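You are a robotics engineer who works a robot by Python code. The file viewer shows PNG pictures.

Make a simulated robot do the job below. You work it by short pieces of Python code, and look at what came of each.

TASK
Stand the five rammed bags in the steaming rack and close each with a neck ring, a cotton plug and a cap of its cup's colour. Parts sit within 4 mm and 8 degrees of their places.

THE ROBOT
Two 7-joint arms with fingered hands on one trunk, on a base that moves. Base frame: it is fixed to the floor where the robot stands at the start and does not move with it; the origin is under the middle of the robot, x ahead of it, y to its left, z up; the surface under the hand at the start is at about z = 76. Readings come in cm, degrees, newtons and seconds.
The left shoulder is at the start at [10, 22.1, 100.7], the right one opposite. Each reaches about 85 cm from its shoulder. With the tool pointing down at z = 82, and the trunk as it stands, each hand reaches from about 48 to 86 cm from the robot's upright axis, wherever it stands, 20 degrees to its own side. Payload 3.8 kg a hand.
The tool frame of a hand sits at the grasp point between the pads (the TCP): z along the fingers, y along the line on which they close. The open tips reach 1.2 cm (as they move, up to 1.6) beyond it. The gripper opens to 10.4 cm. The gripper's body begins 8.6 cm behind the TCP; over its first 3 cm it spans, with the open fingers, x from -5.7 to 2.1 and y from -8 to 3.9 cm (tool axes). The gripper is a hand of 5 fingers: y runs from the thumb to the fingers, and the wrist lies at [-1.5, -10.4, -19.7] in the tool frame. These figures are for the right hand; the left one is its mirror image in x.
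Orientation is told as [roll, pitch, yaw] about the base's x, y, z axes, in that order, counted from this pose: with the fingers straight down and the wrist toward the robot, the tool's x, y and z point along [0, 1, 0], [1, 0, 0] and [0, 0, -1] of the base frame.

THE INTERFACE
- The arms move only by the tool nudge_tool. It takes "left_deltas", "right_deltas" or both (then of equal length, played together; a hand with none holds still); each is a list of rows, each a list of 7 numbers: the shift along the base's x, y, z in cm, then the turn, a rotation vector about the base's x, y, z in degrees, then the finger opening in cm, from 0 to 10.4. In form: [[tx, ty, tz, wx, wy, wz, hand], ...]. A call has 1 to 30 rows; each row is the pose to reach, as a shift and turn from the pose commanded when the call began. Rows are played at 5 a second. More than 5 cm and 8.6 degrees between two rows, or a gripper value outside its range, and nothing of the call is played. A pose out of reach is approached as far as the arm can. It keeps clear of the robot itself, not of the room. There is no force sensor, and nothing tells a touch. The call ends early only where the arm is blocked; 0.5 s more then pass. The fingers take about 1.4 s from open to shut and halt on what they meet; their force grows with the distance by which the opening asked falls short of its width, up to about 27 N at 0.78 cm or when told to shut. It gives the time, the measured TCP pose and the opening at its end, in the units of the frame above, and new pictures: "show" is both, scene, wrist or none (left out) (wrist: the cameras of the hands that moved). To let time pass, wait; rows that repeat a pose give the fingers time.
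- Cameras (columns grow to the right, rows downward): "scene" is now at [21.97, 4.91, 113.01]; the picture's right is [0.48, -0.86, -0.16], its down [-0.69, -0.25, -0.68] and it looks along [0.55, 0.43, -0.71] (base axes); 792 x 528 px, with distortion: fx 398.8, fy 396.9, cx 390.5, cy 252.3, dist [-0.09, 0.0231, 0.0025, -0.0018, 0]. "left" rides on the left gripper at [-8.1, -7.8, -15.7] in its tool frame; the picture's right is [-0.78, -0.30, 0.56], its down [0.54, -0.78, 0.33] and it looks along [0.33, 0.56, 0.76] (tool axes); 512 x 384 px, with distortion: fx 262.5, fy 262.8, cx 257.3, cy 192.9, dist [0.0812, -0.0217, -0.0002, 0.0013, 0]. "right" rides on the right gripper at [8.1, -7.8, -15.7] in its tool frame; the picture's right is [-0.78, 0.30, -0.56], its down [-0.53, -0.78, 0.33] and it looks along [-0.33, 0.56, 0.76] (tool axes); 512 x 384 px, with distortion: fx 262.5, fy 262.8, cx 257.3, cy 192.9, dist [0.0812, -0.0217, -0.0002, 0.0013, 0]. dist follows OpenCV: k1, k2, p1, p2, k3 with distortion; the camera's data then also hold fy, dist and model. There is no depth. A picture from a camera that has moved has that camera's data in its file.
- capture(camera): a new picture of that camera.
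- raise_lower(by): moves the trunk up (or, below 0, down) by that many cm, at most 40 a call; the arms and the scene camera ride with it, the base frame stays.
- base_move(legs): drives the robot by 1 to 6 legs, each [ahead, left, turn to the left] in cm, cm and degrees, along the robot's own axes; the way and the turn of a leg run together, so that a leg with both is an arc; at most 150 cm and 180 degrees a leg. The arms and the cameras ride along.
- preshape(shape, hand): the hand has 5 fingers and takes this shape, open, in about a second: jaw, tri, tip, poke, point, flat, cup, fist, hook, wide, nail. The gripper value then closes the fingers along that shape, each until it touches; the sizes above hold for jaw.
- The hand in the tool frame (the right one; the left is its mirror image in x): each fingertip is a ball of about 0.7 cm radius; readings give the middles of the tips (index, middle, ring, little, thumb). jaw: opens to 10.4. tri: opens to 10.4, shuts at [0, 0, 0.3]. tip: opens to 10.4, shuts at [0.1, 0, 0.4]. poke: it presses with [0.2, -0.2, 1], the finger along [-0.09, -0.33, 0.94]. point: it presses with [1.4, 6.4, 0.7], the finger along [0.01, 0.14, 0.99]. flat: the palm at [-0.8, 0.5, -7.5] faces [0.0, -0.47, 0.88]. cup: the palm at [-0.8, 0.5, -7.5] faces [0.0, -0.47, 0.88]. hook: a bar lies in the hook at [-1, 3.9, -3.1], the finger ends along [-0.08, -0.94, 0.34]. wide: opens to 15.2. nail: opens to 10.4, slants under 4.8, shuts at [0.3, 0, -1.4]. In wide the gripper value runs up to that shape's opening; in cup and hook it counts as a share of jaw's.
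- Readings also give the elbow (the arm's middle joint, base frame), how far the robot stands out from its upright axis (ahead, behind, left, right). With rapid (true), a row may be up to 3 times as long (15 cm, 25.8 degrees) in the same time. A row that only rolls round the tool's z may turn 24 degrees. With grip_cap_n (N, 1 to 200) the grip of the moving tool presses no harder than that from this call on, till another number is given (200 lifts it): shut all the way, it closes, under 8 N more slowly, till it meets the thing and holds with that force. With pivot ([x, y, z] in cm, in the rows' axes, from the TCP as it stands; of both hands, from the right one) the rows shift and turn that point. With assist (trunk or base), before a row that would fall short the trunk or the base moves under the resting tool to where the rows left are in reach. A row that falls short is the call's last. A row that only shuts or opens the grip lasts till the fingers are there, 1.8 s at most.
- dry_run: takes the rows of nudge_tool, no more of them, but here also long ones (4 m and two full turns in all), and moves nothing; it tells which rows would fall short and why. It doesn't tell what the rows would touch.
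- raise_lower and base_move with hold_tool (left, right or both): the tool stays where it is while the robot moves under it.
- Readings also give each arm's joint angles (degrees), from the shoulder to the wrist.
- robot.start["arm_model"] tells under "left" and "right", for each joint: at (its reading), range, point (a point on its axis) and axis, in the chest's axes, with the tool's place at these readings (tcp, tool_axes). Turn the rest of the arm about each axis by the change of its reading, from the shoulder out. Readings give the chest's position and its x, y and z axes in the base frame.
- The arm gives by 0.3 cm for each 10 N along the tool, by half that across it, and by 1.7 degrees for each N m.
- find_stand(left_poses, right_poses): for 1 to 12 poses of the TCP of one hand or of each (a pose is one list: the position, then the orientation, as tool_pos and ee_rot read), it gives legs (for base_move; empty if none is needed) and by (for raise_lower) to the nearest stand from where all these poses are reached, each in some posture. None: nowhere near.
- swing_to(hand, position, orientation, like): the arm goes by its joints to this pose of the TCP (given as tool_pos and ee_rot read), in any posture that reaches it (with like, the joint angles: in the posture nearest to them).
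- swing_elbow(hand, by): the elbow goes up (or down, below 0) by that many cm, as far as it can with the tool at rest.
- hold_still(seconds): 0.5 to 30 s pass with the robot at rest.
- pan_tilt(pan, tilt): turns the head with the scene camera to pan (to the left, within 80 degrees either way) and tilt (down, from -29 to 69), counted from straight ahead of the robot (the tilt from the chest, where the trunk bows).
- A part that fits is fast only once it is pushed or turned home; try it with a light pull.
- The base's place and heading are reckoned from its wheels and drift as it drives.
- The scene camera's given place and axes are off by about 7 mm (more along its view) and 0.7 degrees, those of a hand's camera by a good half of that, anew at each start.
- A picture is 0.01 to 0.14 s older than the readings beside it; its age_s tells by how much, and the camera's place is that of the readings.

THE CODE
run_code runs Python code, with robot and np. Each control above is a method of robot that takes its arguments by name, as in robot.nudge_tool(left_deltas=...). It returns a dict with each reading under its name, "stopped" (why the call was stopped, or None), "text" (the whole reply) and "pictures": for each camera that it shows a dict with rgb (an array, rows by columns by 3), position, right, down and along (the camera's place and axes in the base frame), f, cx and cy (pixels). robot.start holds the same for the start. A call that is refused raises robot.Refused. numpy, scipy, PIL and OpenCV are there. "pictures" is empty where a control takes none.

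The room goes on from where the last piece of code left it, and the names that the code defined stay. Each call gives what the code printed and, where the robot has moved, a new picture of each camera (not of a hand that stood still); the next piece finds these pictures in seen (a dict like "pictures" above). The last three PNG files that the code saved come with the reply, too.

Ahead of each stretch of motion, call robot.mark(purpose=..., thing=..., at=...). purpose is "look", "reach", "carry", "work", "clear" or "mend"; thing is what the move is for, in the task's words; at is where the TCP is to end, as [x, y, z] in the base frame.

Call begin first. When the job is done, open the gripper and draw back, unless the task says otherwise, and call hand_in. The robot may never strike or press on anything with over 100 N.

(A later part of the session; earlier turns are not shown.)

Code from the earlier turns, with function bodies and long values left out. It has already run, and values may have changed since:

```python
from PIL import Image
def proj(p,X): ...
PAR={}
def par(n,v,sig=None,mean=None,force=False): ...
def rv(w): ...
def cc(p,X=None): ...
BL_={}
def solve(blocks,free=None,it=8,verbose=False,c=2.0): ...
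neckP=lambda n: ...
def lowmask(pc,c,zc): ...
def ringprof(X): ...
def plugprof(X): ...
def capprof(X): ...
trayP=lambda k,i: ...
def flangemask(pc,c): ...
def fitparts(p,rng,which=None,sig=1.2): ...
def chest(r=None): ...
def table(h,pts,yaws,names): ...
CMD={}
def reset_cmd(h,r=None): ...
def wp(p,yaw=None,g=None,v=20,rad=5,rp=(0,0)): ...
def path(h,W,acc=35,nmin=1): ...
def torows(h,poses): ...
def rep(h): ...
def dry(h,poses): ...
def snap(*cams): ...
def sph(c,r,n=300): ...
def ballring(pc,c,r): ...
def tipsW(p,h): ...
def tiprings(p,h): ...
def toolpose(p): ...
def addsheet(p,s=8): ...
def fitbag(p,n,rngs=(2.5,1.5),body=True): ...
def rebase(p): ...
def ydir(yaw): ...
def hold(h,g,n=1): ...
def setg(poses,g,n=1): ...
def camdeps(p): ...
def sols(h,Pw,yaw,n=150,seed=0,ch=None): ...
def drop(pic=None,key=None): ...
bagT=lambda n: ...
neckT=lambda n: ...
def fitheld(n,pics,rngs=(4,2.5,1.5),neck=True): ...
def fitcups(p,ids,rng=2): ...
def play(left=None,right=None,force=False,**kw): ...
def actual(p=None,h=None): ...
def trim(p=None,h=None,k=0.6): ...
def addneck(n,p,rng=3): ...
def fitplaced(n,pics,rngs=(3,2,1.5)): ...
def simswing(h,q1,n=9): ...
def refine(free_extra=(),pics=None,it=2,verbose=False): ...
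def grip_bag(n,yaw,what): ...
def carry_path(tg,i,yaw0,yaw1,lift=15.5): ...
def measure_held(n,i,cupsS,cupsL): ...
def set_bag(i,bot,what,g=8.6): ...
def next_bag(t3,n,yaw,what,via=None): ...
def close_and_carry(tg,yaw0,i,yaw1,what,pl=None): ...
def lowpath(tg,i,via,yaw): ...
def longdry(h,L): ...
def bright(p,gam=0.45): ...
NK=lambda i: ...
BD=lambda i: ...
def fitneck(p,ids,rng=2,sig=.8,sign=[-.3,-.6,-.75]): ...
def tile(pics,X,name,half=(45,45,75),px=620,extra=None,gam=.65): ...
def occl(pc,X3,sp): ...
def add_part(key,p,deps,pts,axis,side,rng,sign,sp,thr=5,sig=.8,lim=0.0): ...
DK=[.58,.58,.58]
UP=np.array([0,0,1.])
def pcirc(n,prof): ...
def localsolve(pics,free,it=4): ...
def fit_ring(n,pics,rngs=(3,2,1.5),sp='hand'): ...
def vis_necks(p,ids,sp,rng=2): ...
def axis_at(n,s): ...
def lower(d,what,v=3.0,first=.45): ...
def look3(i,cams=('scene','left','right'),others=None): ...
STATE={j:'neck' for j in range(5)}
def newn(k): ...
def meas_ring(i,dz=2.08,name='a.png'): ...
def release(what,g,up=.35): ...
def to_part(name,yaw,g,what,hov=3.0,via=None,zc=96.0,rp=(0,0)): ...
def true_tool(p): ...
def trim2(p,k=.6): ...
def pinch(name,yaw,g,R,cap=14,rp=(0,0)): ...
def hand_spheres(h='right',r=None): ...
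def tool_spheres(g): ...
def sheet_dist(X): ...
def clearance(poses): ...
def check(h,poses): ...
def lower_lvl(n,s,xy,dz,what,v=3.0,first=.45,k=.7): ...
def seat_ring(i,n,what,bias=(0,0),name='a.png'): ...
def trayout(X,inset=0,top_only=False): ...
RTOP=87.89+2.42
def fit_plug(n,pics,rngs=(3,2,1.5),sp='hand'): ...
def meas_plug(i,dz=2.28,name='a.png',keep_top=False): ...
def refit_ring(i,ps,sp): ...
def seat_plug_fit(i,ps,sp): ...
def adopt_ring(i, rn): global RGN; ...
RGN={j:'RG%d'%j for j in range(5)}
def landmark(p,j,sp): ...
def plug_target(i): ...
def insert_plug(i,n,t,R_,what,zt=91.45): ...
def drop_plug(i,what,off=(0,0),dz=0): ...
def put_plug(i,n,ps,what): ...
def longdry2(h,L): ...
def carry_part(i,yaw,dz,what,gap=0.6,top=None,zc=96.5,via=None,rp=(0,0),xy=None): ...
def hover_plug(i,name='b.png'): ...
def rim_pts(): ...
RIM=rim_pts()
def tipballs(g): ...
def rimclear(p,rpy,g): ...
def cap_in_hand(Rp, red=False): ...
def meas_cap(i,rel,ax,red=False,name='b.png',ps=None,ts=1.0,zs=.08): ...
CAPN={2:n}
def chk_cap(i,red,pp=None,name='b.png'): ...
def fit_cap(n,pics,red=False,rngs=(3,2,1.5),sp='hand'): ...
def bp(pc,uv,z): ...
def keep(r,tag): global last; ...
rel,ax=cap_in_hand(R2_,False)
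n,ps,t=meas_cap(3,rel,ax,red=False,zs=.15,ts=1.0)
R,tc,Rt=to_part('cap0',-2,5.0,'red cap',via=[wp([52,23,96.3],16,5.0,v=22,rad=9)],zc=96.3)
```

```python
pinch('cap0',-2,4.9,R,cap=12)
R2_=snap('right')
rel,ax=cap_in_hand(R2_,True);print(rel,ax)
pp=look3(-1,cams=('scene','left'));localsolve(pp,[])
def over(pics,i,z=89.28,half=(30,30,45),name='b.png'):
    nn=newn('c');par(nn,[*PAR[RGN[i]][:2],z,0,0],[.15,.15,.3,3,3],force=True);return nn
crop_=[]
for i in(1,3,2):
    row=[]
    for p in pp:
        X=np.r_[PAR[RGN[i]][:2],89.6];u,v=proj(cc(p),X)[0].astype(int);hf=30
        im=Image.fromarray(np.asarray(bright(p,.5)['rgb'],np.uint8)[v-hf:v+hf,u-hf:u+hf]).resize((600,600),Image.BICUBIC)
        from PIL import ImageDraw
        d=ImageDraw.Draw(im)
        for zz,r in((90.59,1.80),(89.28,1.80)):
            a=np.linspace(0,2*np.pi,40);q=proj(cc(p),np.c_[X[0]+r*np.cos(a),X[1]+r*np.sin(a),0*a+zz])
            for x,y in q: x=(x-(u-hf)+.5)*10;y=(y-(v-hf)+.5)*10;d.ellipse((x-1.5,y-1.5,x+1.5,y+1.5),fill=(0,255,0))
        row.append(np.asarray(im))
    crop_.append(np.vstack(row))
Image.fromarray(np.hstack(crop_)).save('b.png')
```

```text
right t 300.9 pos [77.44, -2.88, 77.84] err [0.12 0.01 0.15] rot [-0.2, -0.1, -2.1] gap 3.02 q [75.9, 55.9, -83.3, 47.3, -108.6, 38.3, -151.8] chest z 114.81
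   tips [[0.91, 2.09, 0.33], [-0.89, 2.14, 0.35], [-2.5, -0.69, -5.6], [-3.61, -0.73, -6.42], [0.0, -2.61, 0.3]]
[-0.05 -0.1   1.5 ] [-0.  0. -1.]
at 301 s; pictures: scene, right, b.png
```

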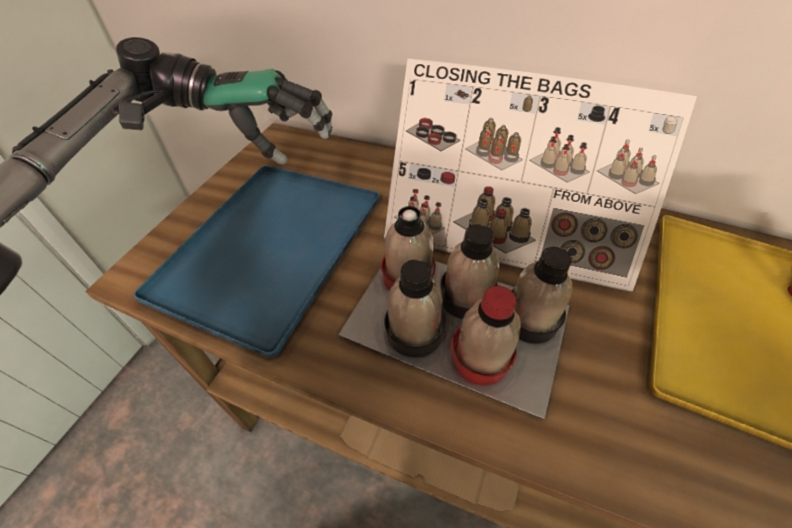

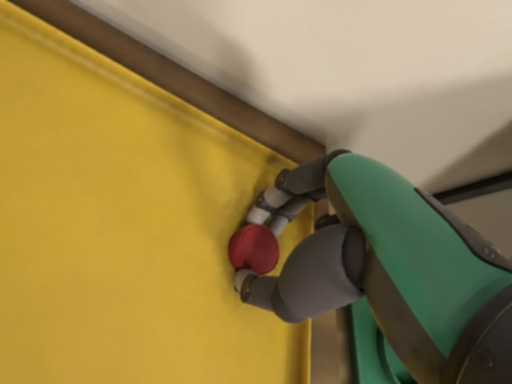

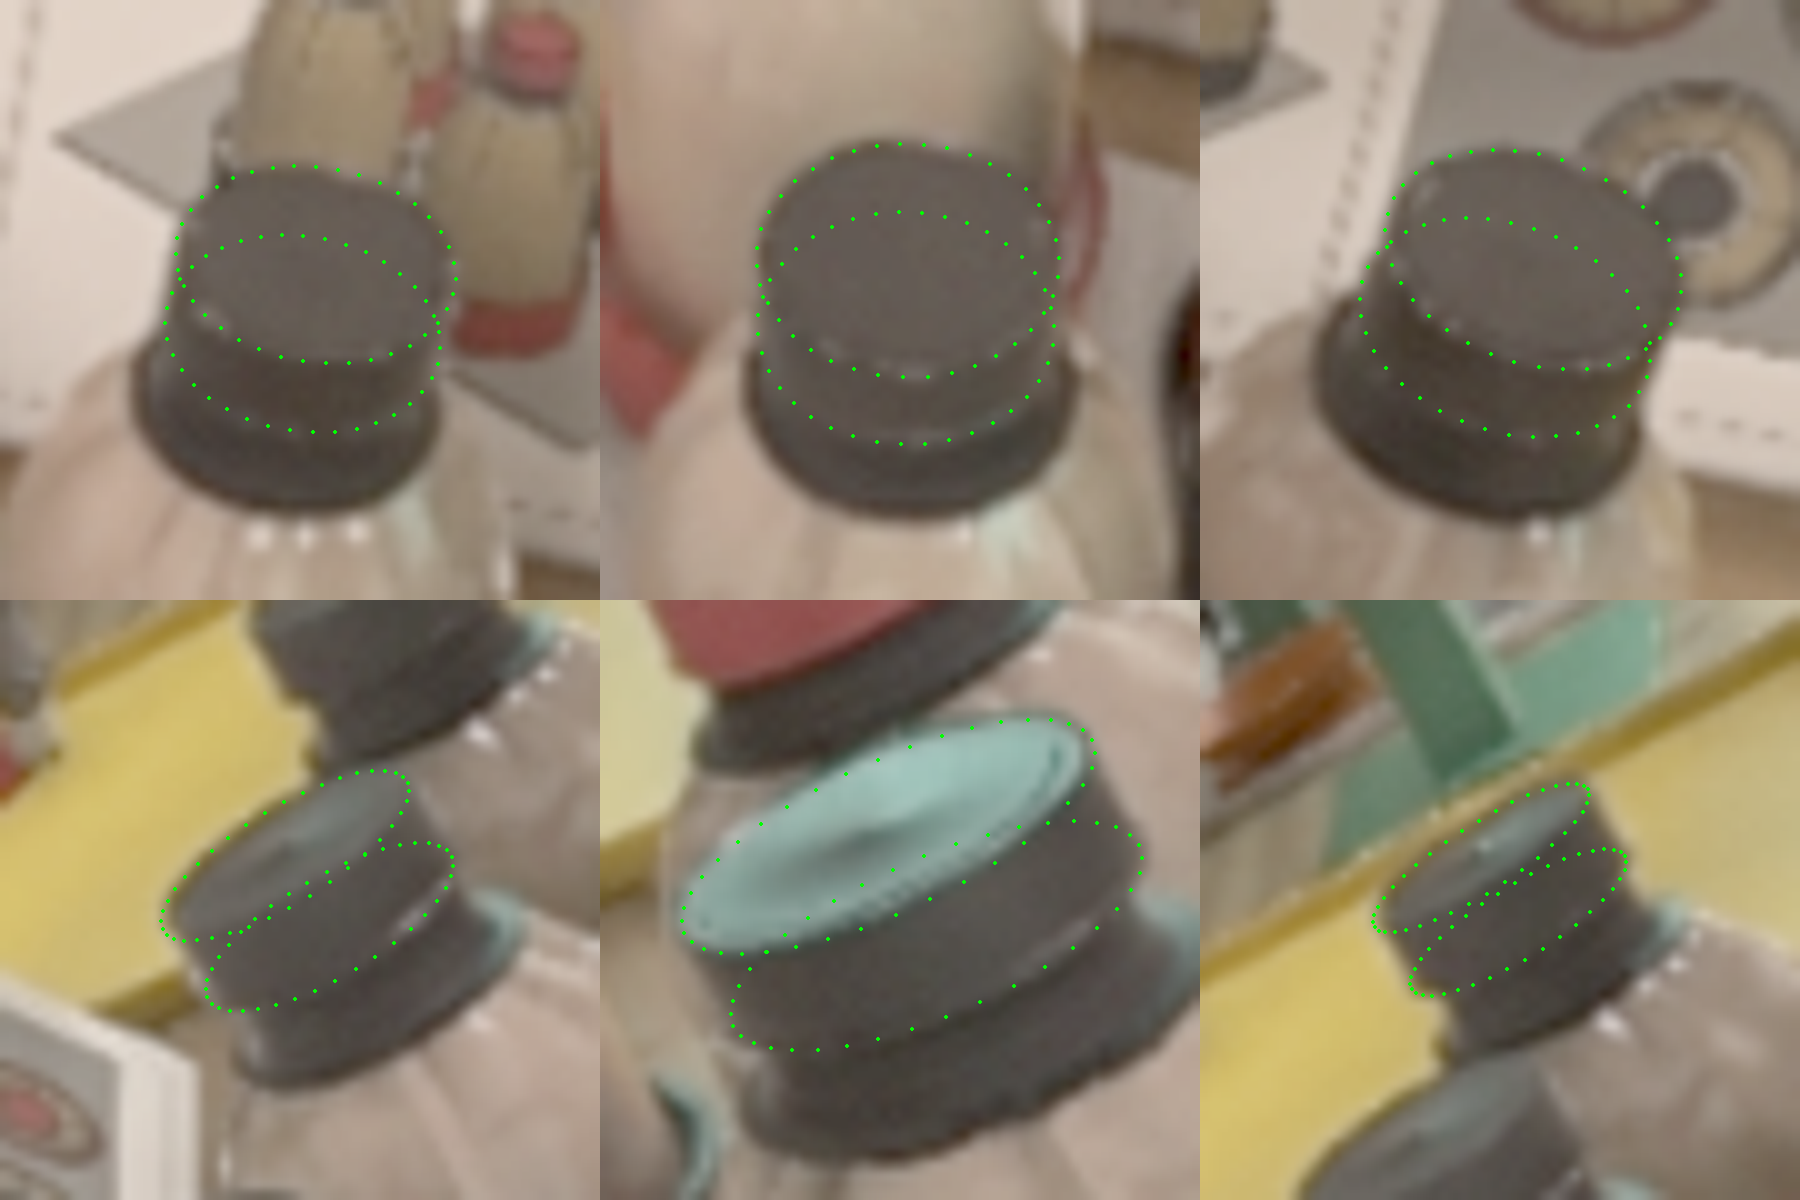

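```python
e=carry_part(0,30,1.48,'red cap',gap=.6,top=RTOP,zc=96.0,via=[wp([51,22,96],17,v=22,rad=9)],xy=PAR[RGN[0]][:2]+[0,.1])
n,ps,t=meas_cap(0,rel,ax,red=True,ts=.6)
print(PAR[RGN[0]],PAR['cup0'])
```

```text
right t 306.5 pos [43.35, 52.1, 92.43] err [0.18 0.05 0.04] rot [0.0, -0.1, 30.0] gap 2.95 q [93.0, 12.2, -87.5, 88.5, -130.7, 79.7, -106.2] chest z 114.81
   tips [[0.78, 1.96, 0.24], [-0.89, 2.14, 0.35], [-2.49, -0.46, -6.5], [-3.7, -0.51, -7.04], [-0.14, -2.52, 0.32]]
c_54 from the pinch [43.32 52.   90.96  0.07 -0.1 ] seen [43.32 51.98 90.99  0.77 -0.01] off ring [ 0.04 -0.03] tcp err [0.2  0.04 0.07]
[43.28 52.01 87.92 -0.45 -0.15] [43.18 52.07]
at 307 s; pictures: scene, right, b.png
```

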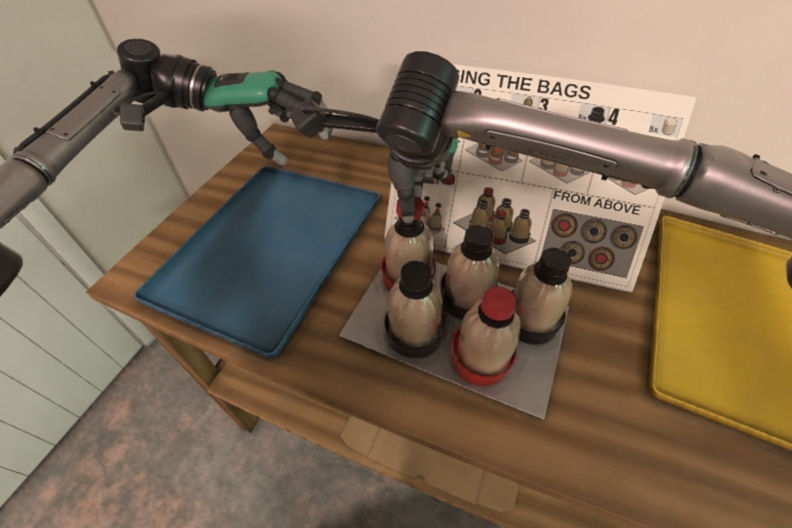

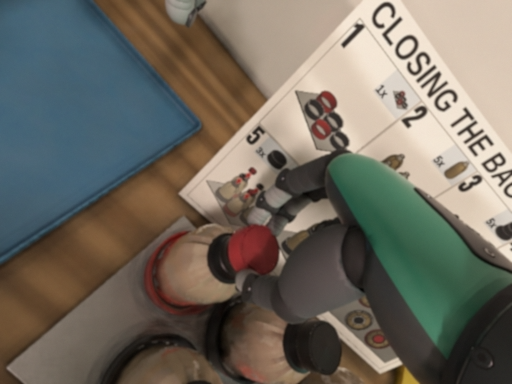

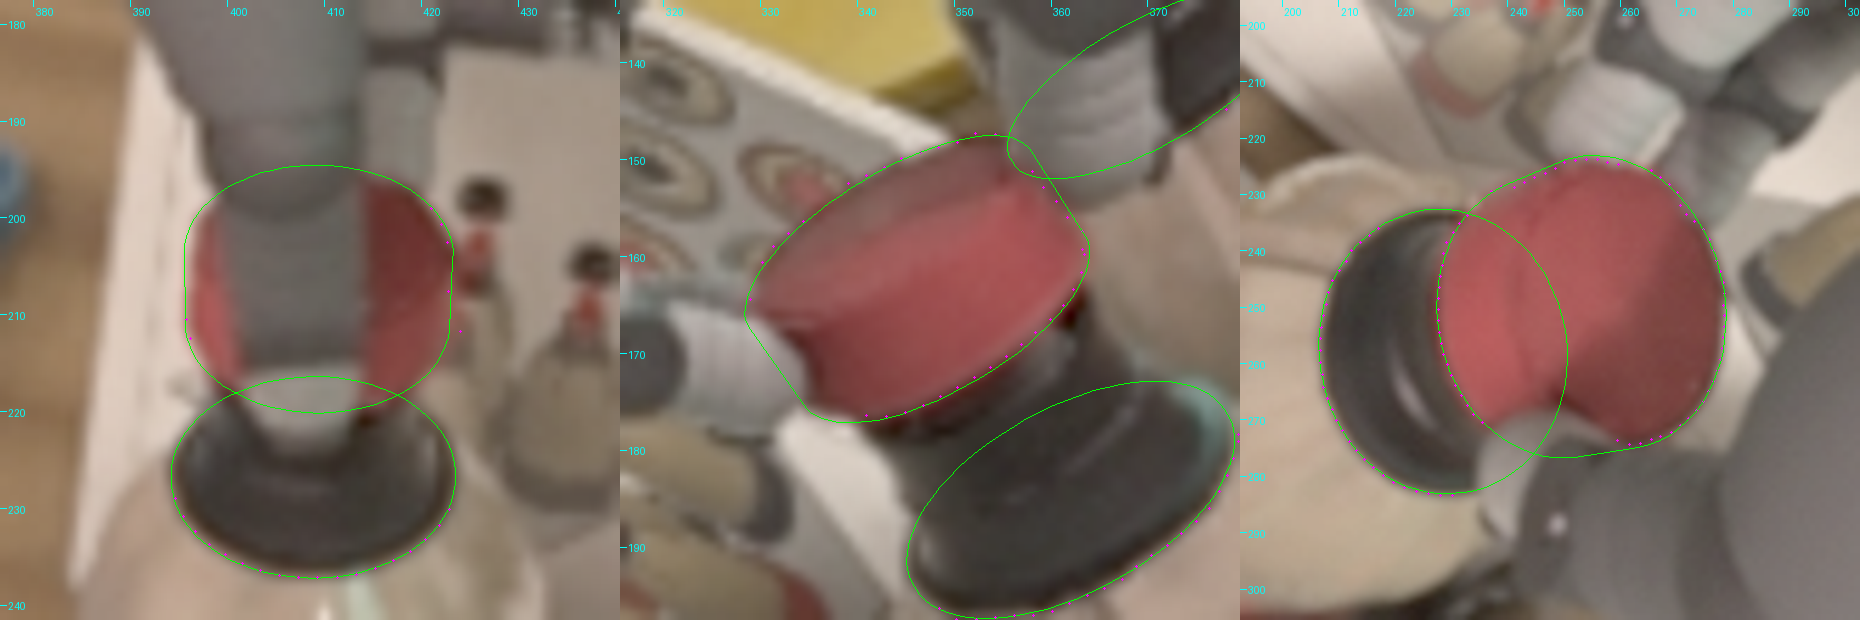

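```python
lower_lvl(n,0,np.array([43.26,52.04]),-2.17,'red cap',first=.45)
n,ps,t=meas_cap(0,rel,ax,red=True,zs=.2,ts=1.5)
```

```text
right t 307.8 pos [43.41, 52.11, 90.6] err [ 0.29 -0.    0.38] rot [0.1, -0.4, 30.0] gap 2.92 q [91.6, 12.2, -88.9, 88.3, -132.4, 78.1, -105.1] chest z 114.82
   tips [[0.89, 2.03, 0.22], [-0.89, 2.14, 0.35], [-2.49, -0.46, -6.5], [-3.7, -0.51, -7.04], [-0.14, -2.52, 0.32]]
c_55 from the pinch [43.27 52.03 89.19  0.27 -0.19] seen [43.26 52.   89.28 -0.14 -1.71] off ring [-0.02 -0.01] tcp err [0.2  0.   0.48]
at 308 s; pictures: scene, right, b.png
```

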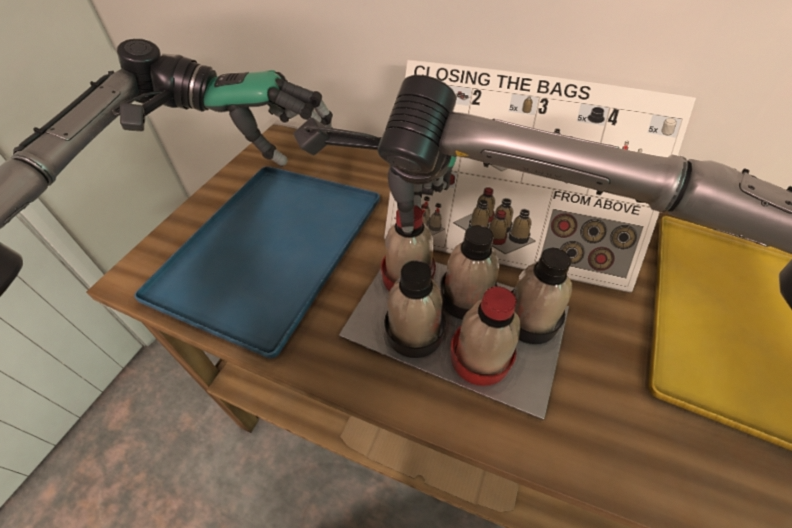

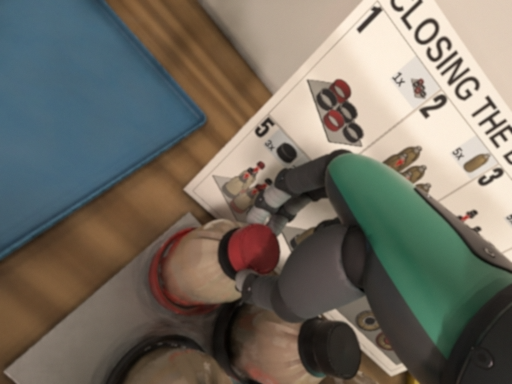

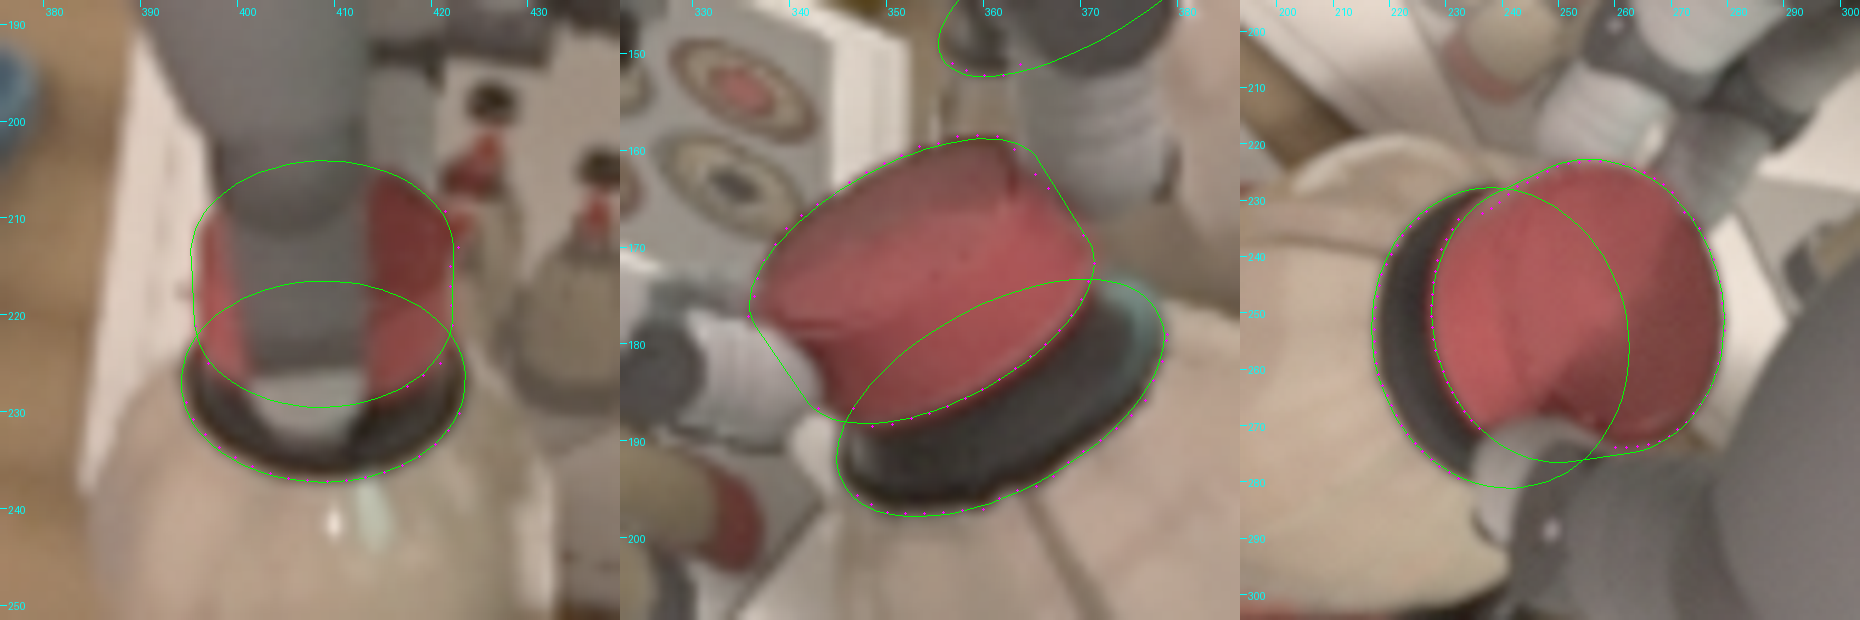

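```python
STATE[0]='cap';CAPN[0]=n
release('red cap',5.0,up=.75)
p0=CMD['right']['p'].copy();tg=np.array([42.,25.,99.])
robot.mark(purpose="clear",thing="red cap",at=tg.tolist())
play(right=path('right',[wp([*p0[:2],97.5],v=12,rad=3),wp(tg,16,7.0,v=20)],acc=32))
ps=look3(-1);localsolve(ps,[])
```

```text
right t 311.9 pos [42.18, 24.82, 98.89] err [ 0.18 -0.18 -0.11] rot [0.0, -0.1, 15.9] gap 7.11 q [95.2, 62.1, -77.6, 137.7, -120.8, 92.9, -98.7] chest z 114.84
   tips [[0.94, 4.18, 0.39], [-0.88, 4.23, 0.38], [-2.51, -0.74, -5.62], [-3.64, -0.83, -6.21], [-0.03, -4.26, 0.26]]
at 312 s; pictures: scene, right
```

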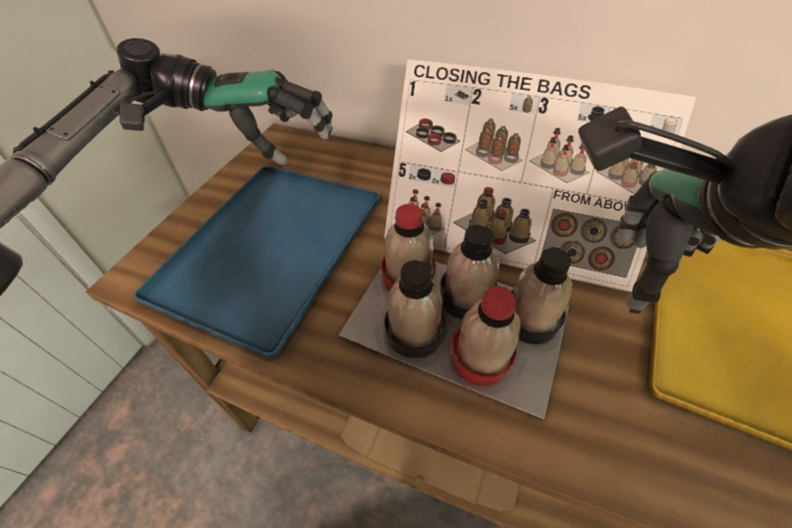

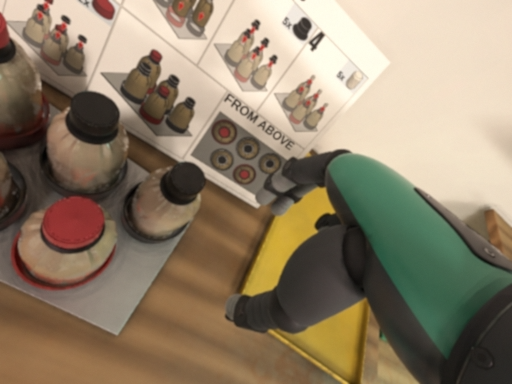

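```python
for i in range(5):
    red=i in(0,4)
    n2=newn('c');par(n2,[*PAR[RGN[i]][:2],89.28,0,0],[.15,.15,.3,3,3],force=True)
    use=[p for p in ps if not(p['cam']=='right' and i in(0,3))]
    sd=fit_cap(n2,use,red,rngs=(1.5,1.2,1.0));CAPN[i]=n2
    c=axis_at(n2,.65)
    print(i,'red' if red else 'black',PAR[n2],'sd',sd,'centre off cup mm',np.round(10*(c[:2]-PAR['cup%d'%i]),1),round(10*np.linalg.norm(c[:2]-PAR['cup%d'%i]),1))
from PIL import ImageDraw
cols=[]
for i in range(5):
    row=[]
    for p in ps:
        X=np.r_[PAR['cup%d'%i],89.6];u,v=proj(cc(p),X)[0].astype(int);hf=45 if p['cam']=='right' else 32;s=390/(2*hf)
        im=Image.fromarray(np.asarray(bright(p,.6)['rgb'],np.uint8)).crop((u-hf,v-hf,u+hf,v+hf)).resize((390,390),Image.BICUBIC)
        d=ImageDraw.Draw(im)
        for zz,r in((90.59,1.80),(87.92,2.05)):
            a=np.linspace(0,2*np.pi,36);q=proj(cc(p),np.c_[X[0]+r*np.cos(a),X[1]+r*np.sin(a),0*a+zz])
            for x,y in q: x=(x-(u-hf)+.5)*s;y=(y-(v-hf)+.5)*s;d.ellipse((x-1.2,y-1.2,x+1.2,y+1.2),fill=(0,255,0))
        row.append(np.asarray(im))
    cols.append(np.vstack(row))
Image.fromarray(np.hstack(cols)).save('b.png')
Image.fromarray(np.asarray(bright(ps[0],.8)['rgb'],np.uint8)).crop((320,50,700,430)).resize((1330,1330),Image.BICUBIC).save('a.png')
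Image.fromarray(np.asarray(bright(ps[1],.8)['rgb'],np.uint8)).resize((1280,960),Image.BICUBIC).save('c.png')
```

```text
0 red [43.26 52.01 89.31 -1.22 -1.37] sd [0.03 0.03 0.02 0.96 0.98] centre off cup mm [ 0.6 -0.4] 0.7
1 black [44.97 42.18 89.37 -1.69  5.49] sd [0.02 0.02 0.03 0.99 0.99] centre off cup mm [ 0.5 -0.5] 0.7
2 black [46.83 32.41 89.33 -1.25  0.79] sd [0.03 0.02 0.04 1.19 1.54] centre off cup mm [-1.  0.] 1.0
3 black [35.12 45.38 89.33 -1.44  1.53] sd [0.03 0.03 0.03 1.63 1.39] centre off cup mm [-0.7 -0.7] 0.9
4 red [37.22 35.4  89.31 -2.44  0.5 ] sd [0.01 0.01 0.02 0.74 0.85] centre off cup mm [ 0.3 -2.5] 2.5
at 312 s; pictures: b.png, a.png, c.png
```

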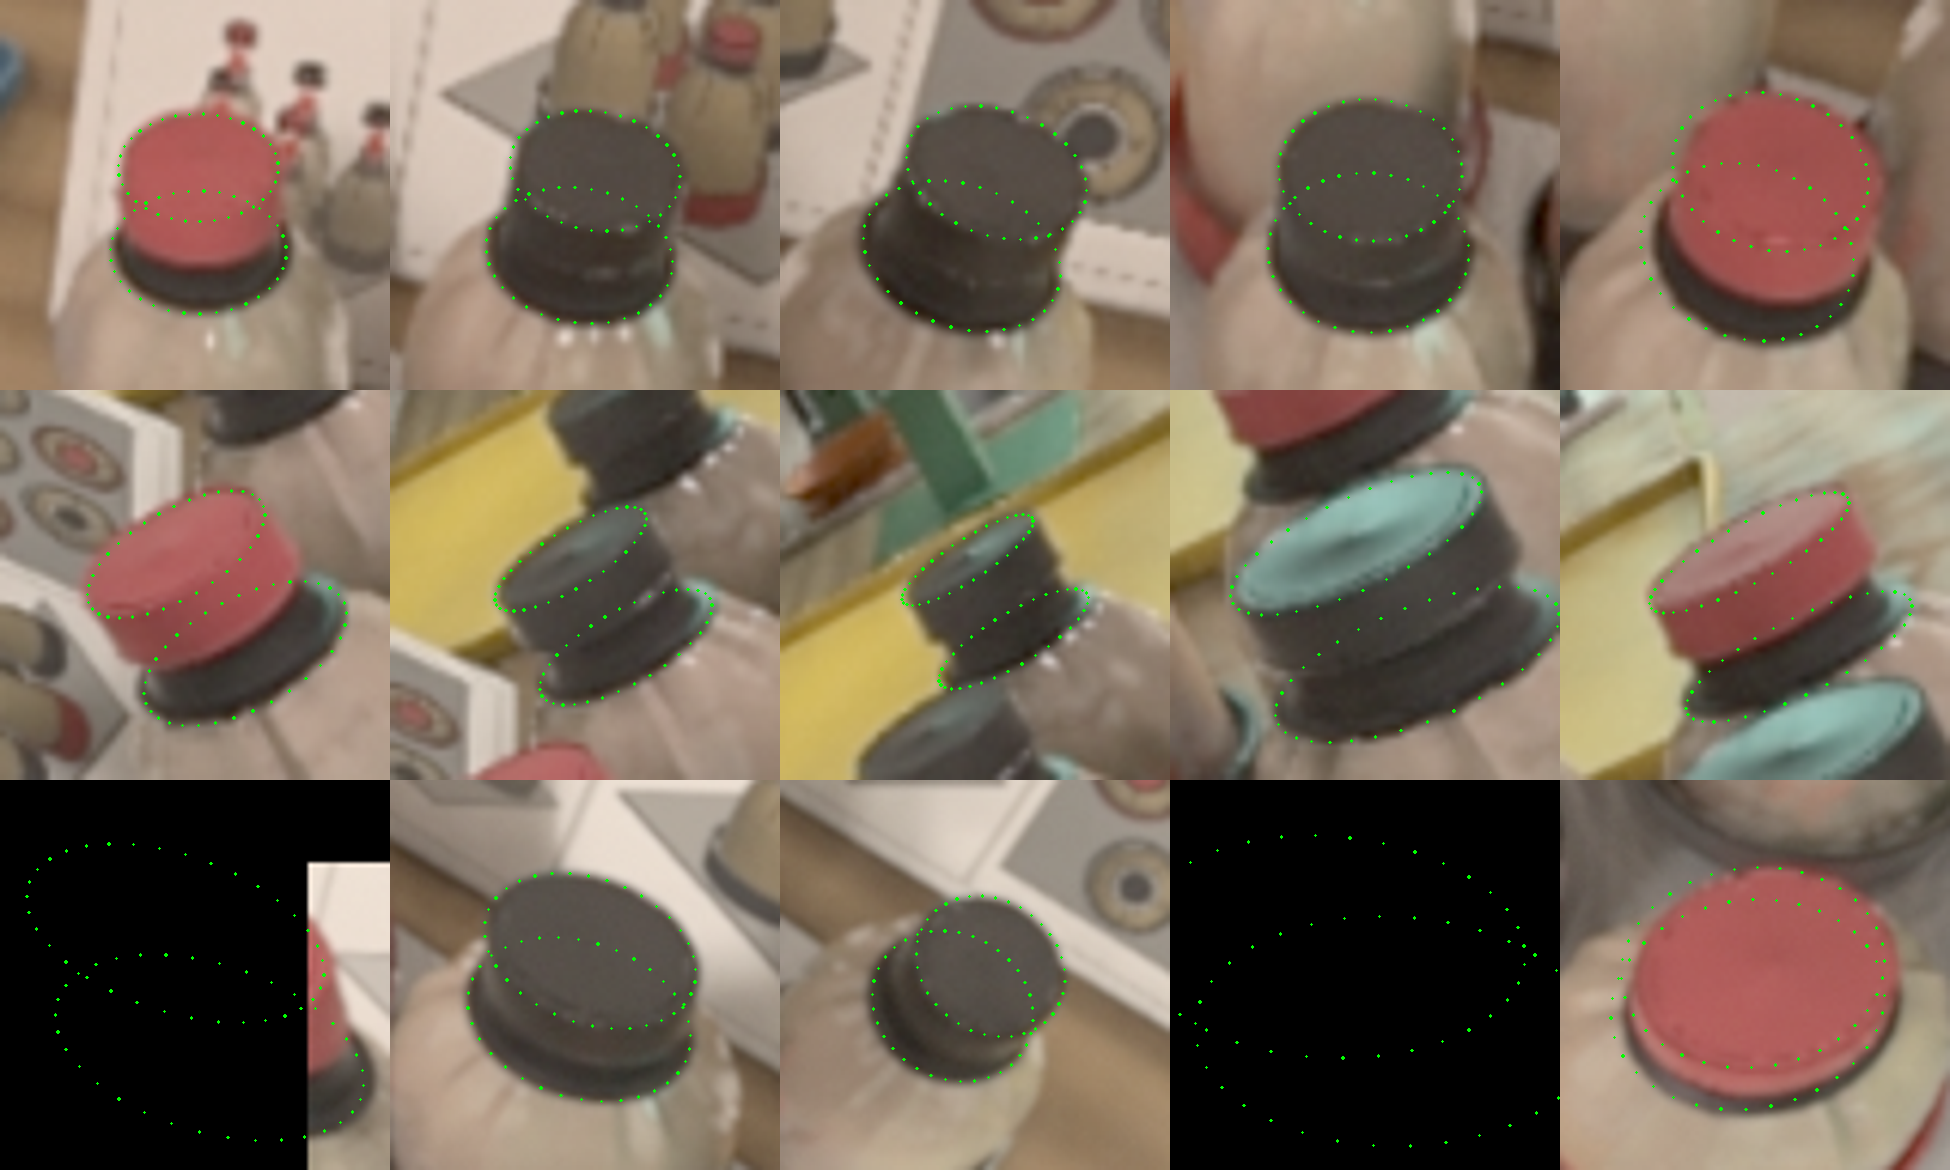

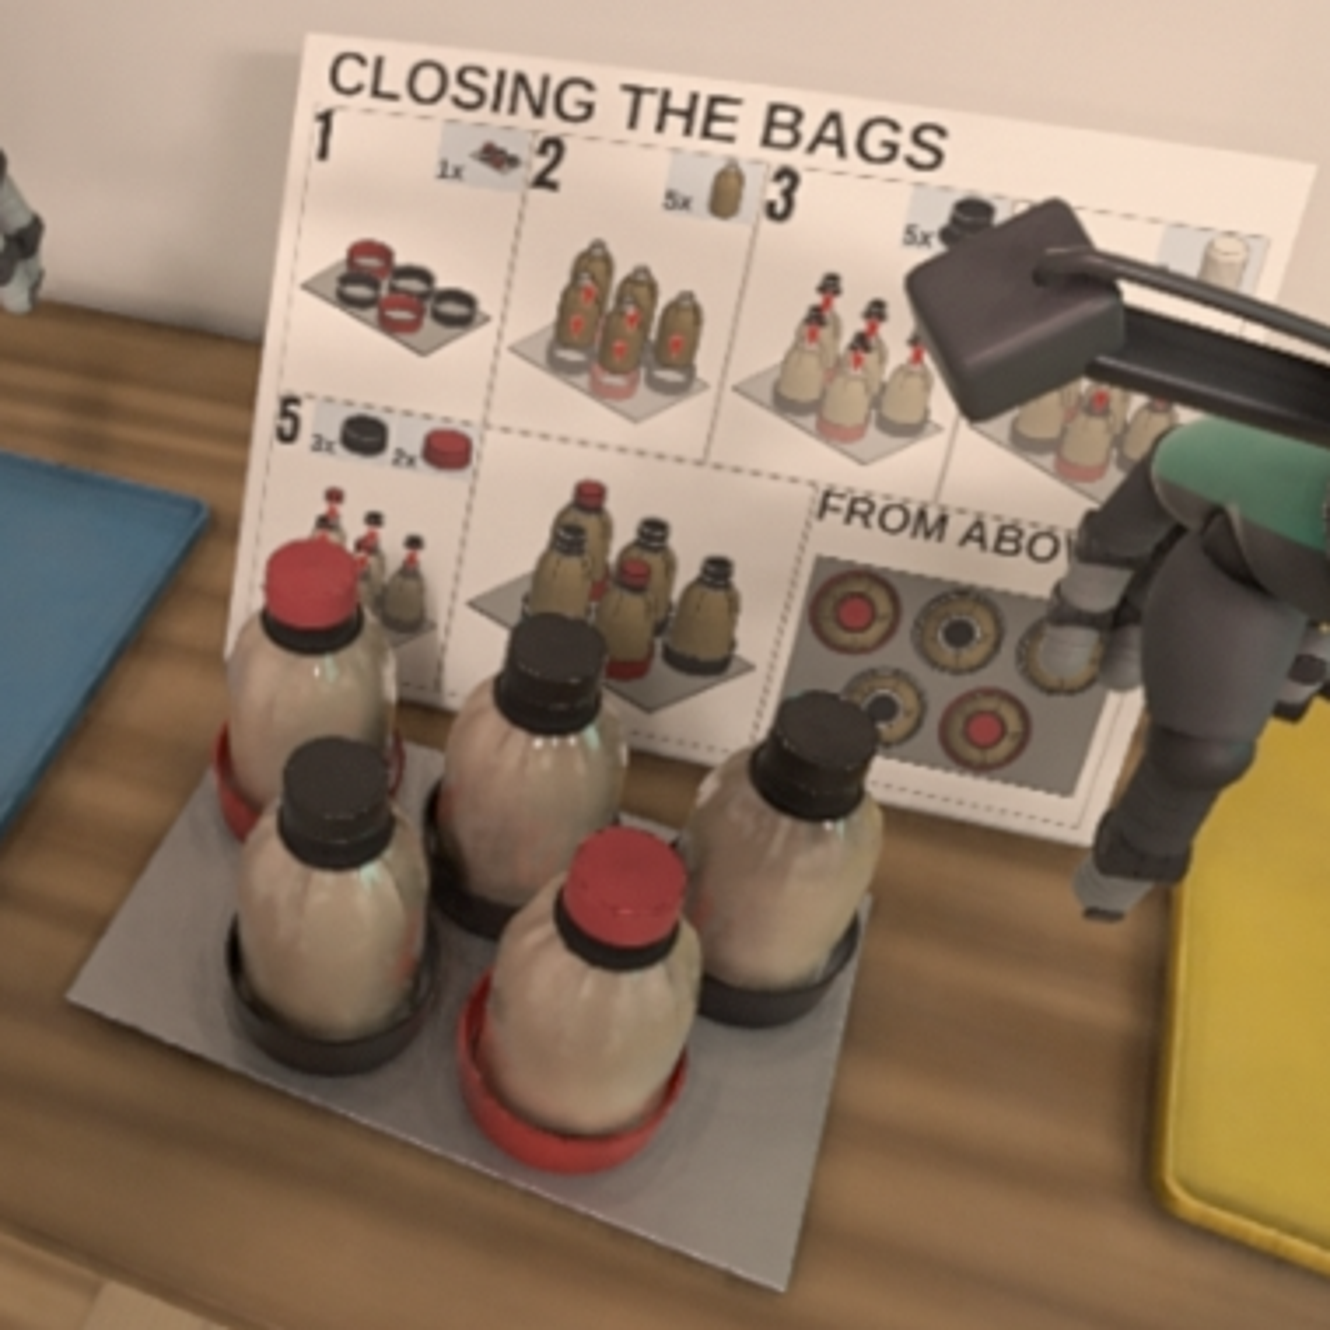

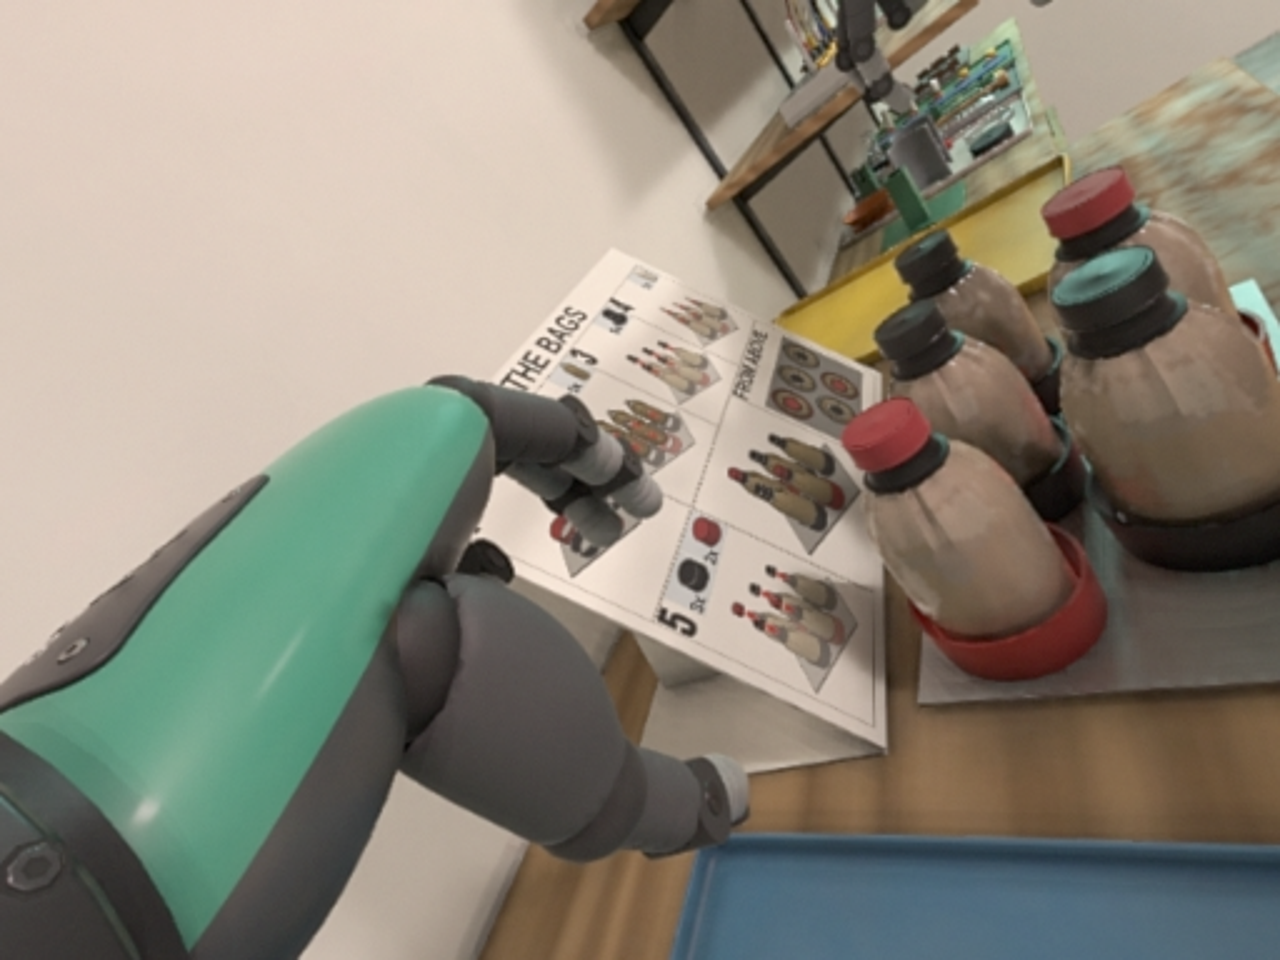

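```python
print({k:PAR[k] for k in PAR if k.startswith('cup') or k.startswith('b4') or k=='N4'})
# tilt of the caps from their top rims only
for i in (1,):
    drop_n=CAPN[i]
    for p in ps: drop(p,drop_n+'c')
    n2=newn('c');par(n2,[*PAR[RGN[i]][:2],89.28,0,0],[.1,.1,.2,4,4],force=True);sp=hand_spheres()
    for rng in(1.5,1.2,1.0):
        for p in ps: add_part(n2+'c',p,[n2],pcirc(n2,[(0,1.8),(1.31,1.8)]),UP,1,rng*(1.4 if p['cam']=='right' else 1),DK,sp,thr=4,lim=-.3)
        sd=localsolve(ps,[n2])
    print(i,PAR[n2],sd[n2])
row=[]
for p,hf in((ps[0],62),(ps[2],70)):
    X=np.r_[PAR['cup4'],81 if p['cam']=='scene' else 83];u,v=proj(cc(p),X)[0].astype(int);s=900/(2*hf)
    im=Image.fromarray(np.asarray(bright(p,.7)['rgb'],np.uint8)).crop((u-hf,v-hf,u+hf,v+hf)).resize((900,900),Image.BICUBIC);d=ImageDraw.Draw(im)
    for zz,r in RIM if isinstance(RIM,list) else []: pass
    row.append((im,d,u,v,hf,s,p))
print(RIM)
Image.fromarray(np.hstack([np.asarray(r_[0]) for r_ in row])).save('b.png')
```

```text
{'cupS': array([76.59, 79.58,  4.21]), 'cup0': array([43.18, 52.07]), 'cup1': array([44.98, 42.25]), 'cup2': array([46.95, 32.43]), 'cup3': array([35.2 , 45.46]), 'cup4': array([37.19, 35.68]), 'b4': array([36.94, 35.53, 89.53,  0.  , -0.  ]), 'N4': array([37.1 , 35.42])}
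1 [44.98 42.19 89.39  0.61  0.89] [0.03 0.02 0.03 1.3  1.59]
[[82.81 19.64 77.44]
 [82.79 19.71 77.44]
 [82.77 19.78 77.44]
 ...
 [82.55 19.39 77.44]
 [82.53 19.49 77.44]
 [82.52 19.59 77.44]]
at 312 s; pictures: b.png
```

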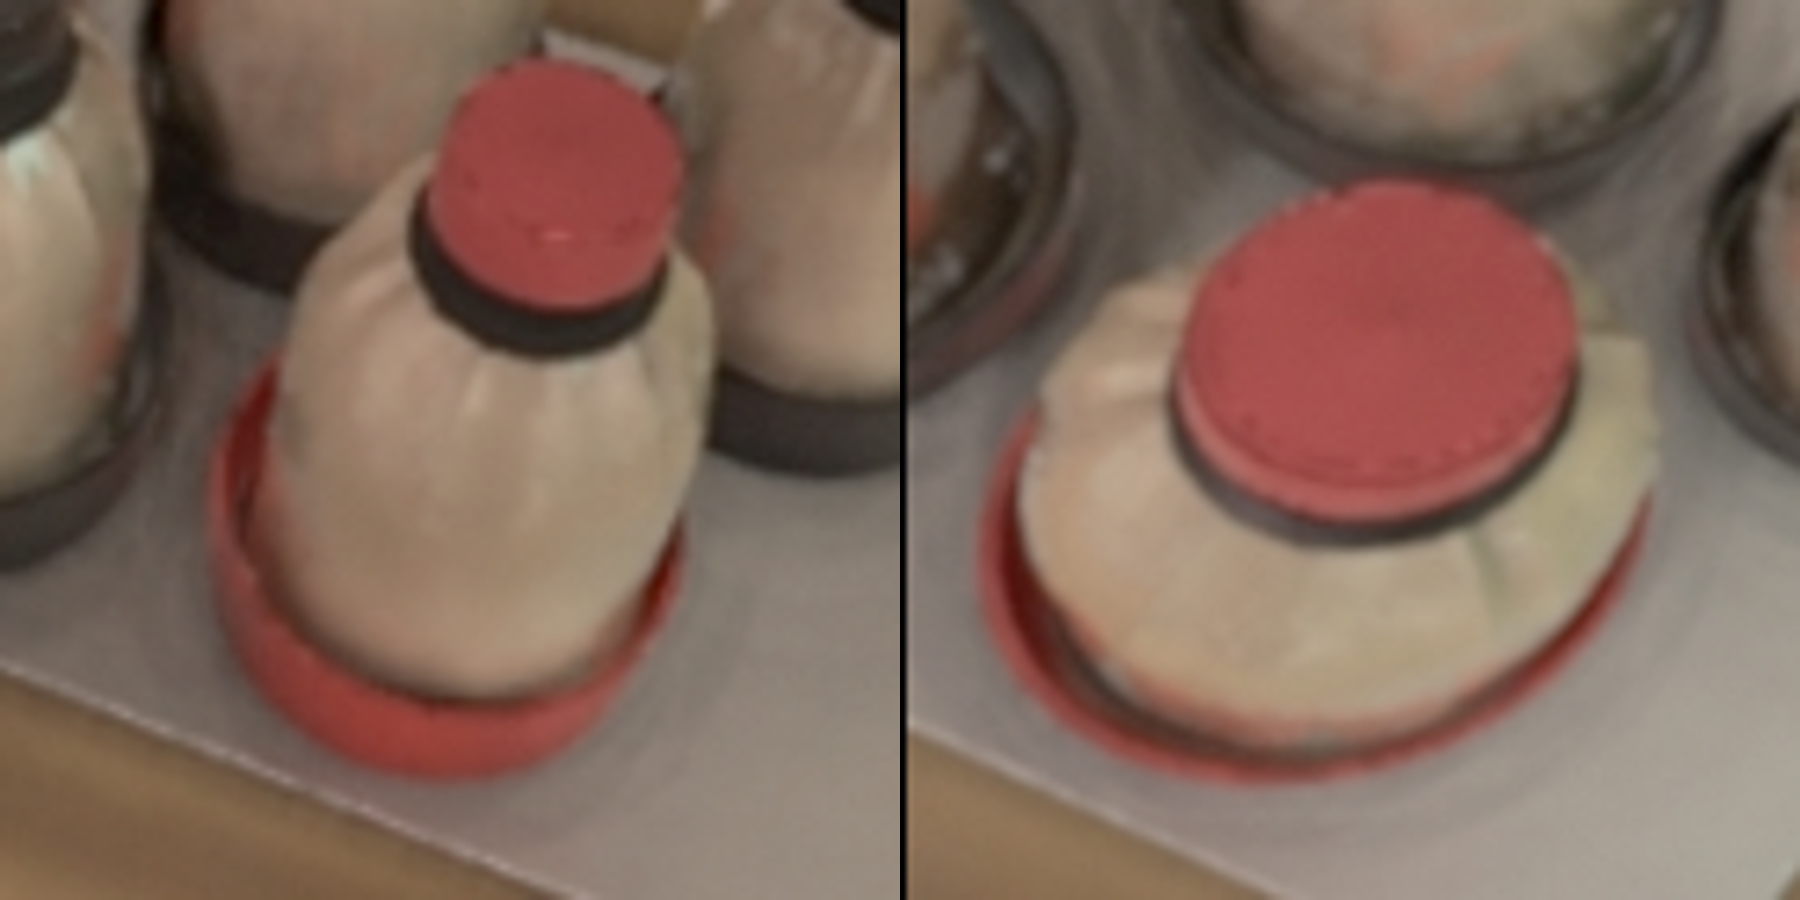

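```python
zb,zt,rr=PAR['cupS']
for use in([ps[0]],[ps[2]],[ps[0],ps[2]]):
    nn=newn('k');par(nn,[*PAR['cup4'],zb,0,0],[.5,.5,.01,.01,.01],force=True)
    for rng in(3,2,1.5):
        for p in use: add_part(nn+'c',p,[nn],pcirc(nn,[(0,rr),(zt-zb,rr)]),UP,-1,rng,[-.7,.6,.4],None,thr=4,lim=-.05)
        solve([b for k,b in BL_.items() if k[0]==nn+'c'],free=[nn])
    c=axis_at(CAPN[4],.65)
    print([p['cam'] for p in use],PAR[nn][:2],'cap off mm',np.round(10*(c[:2]-PAR[nn][:2]),1),'neck off mm',np.round(10*(PAR['N4']-PAR[nn][:2]),1))
    if len(use)==2: tile(use,np.r_[PAR['cup4'],81],'b.png',half=(62,70),px=900)
    for p in use: drop(p,nn+'c')
print(last['left_finger_gap'],last['right_finger_gap'],last['left_tool_pos'],last['right_tool_pos'])
```

```text
['scene'] [37.22 35.62] cap off mm [-0.  -1.9] neck off mm [-1.2 -2. ]
['right'] [37.09 35.64] cap off mm [ 1.4 -2.1] neck off mm [ 0.2 -2.2]
['scene', 'right'] [37.17 35.61] cap off mm [ 0.6 -1.8] neck off mm [-0.6 -1.9]
7.1 7.11 [41.11, 68.97, 96.99] [42.18, 24.82, 98.89]
at 312 s; pictures: b.png
```

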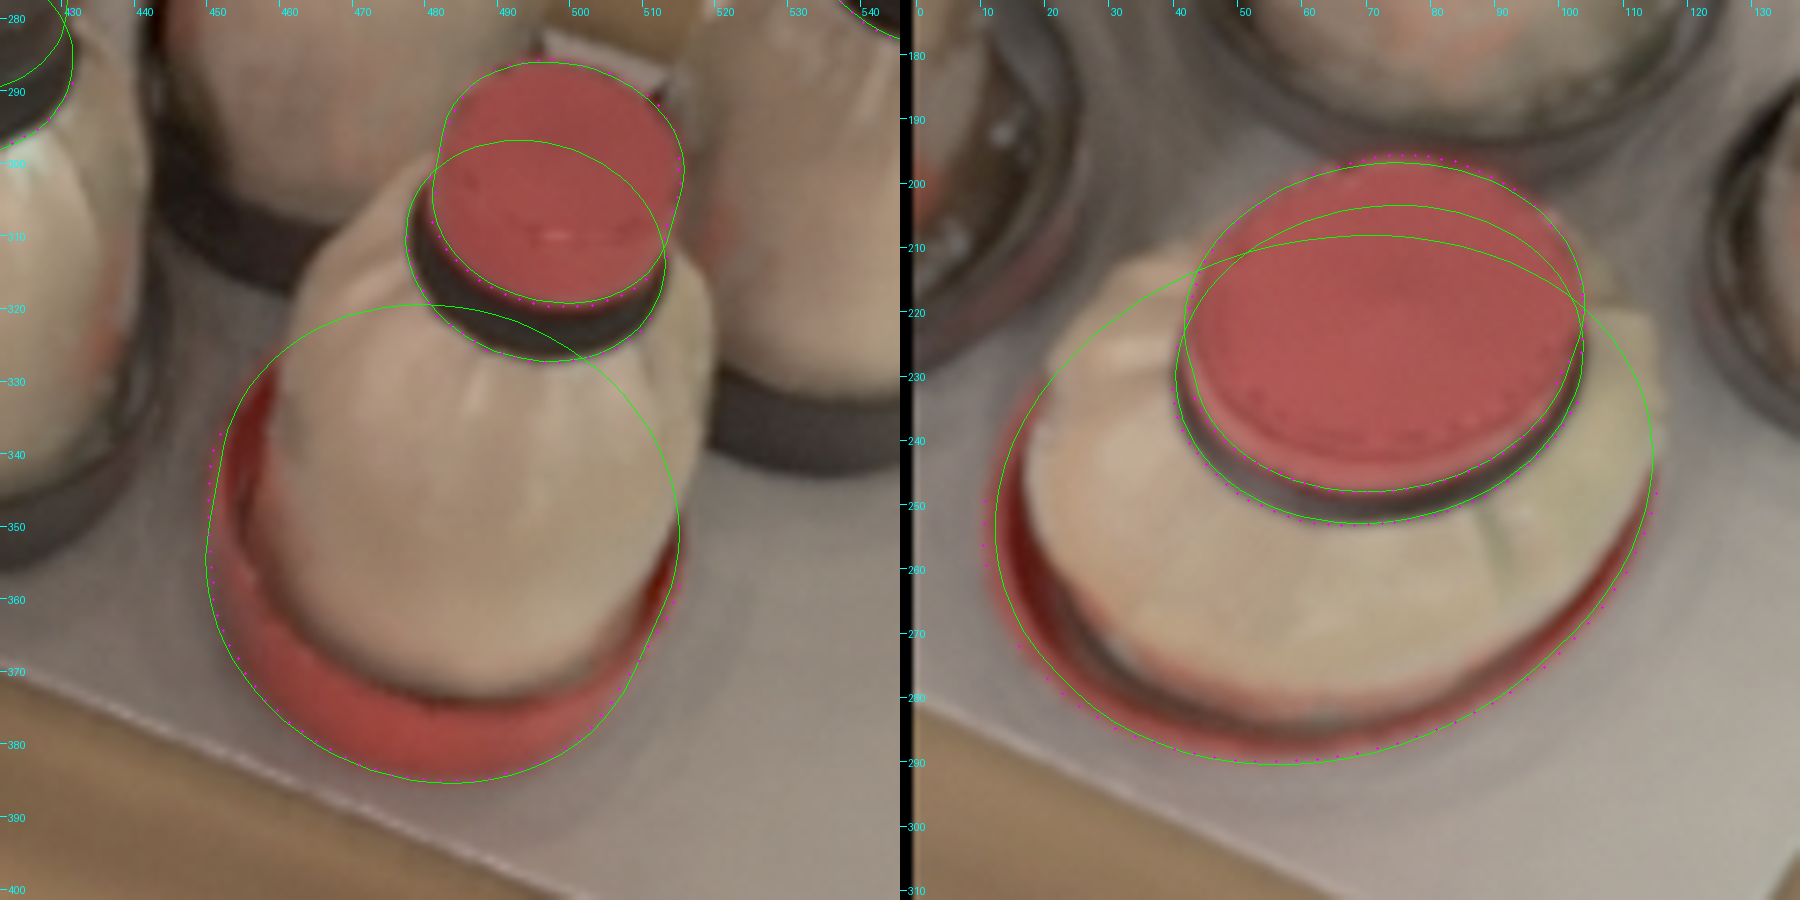

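Request:
hand_in()

```text
Handed in.
```

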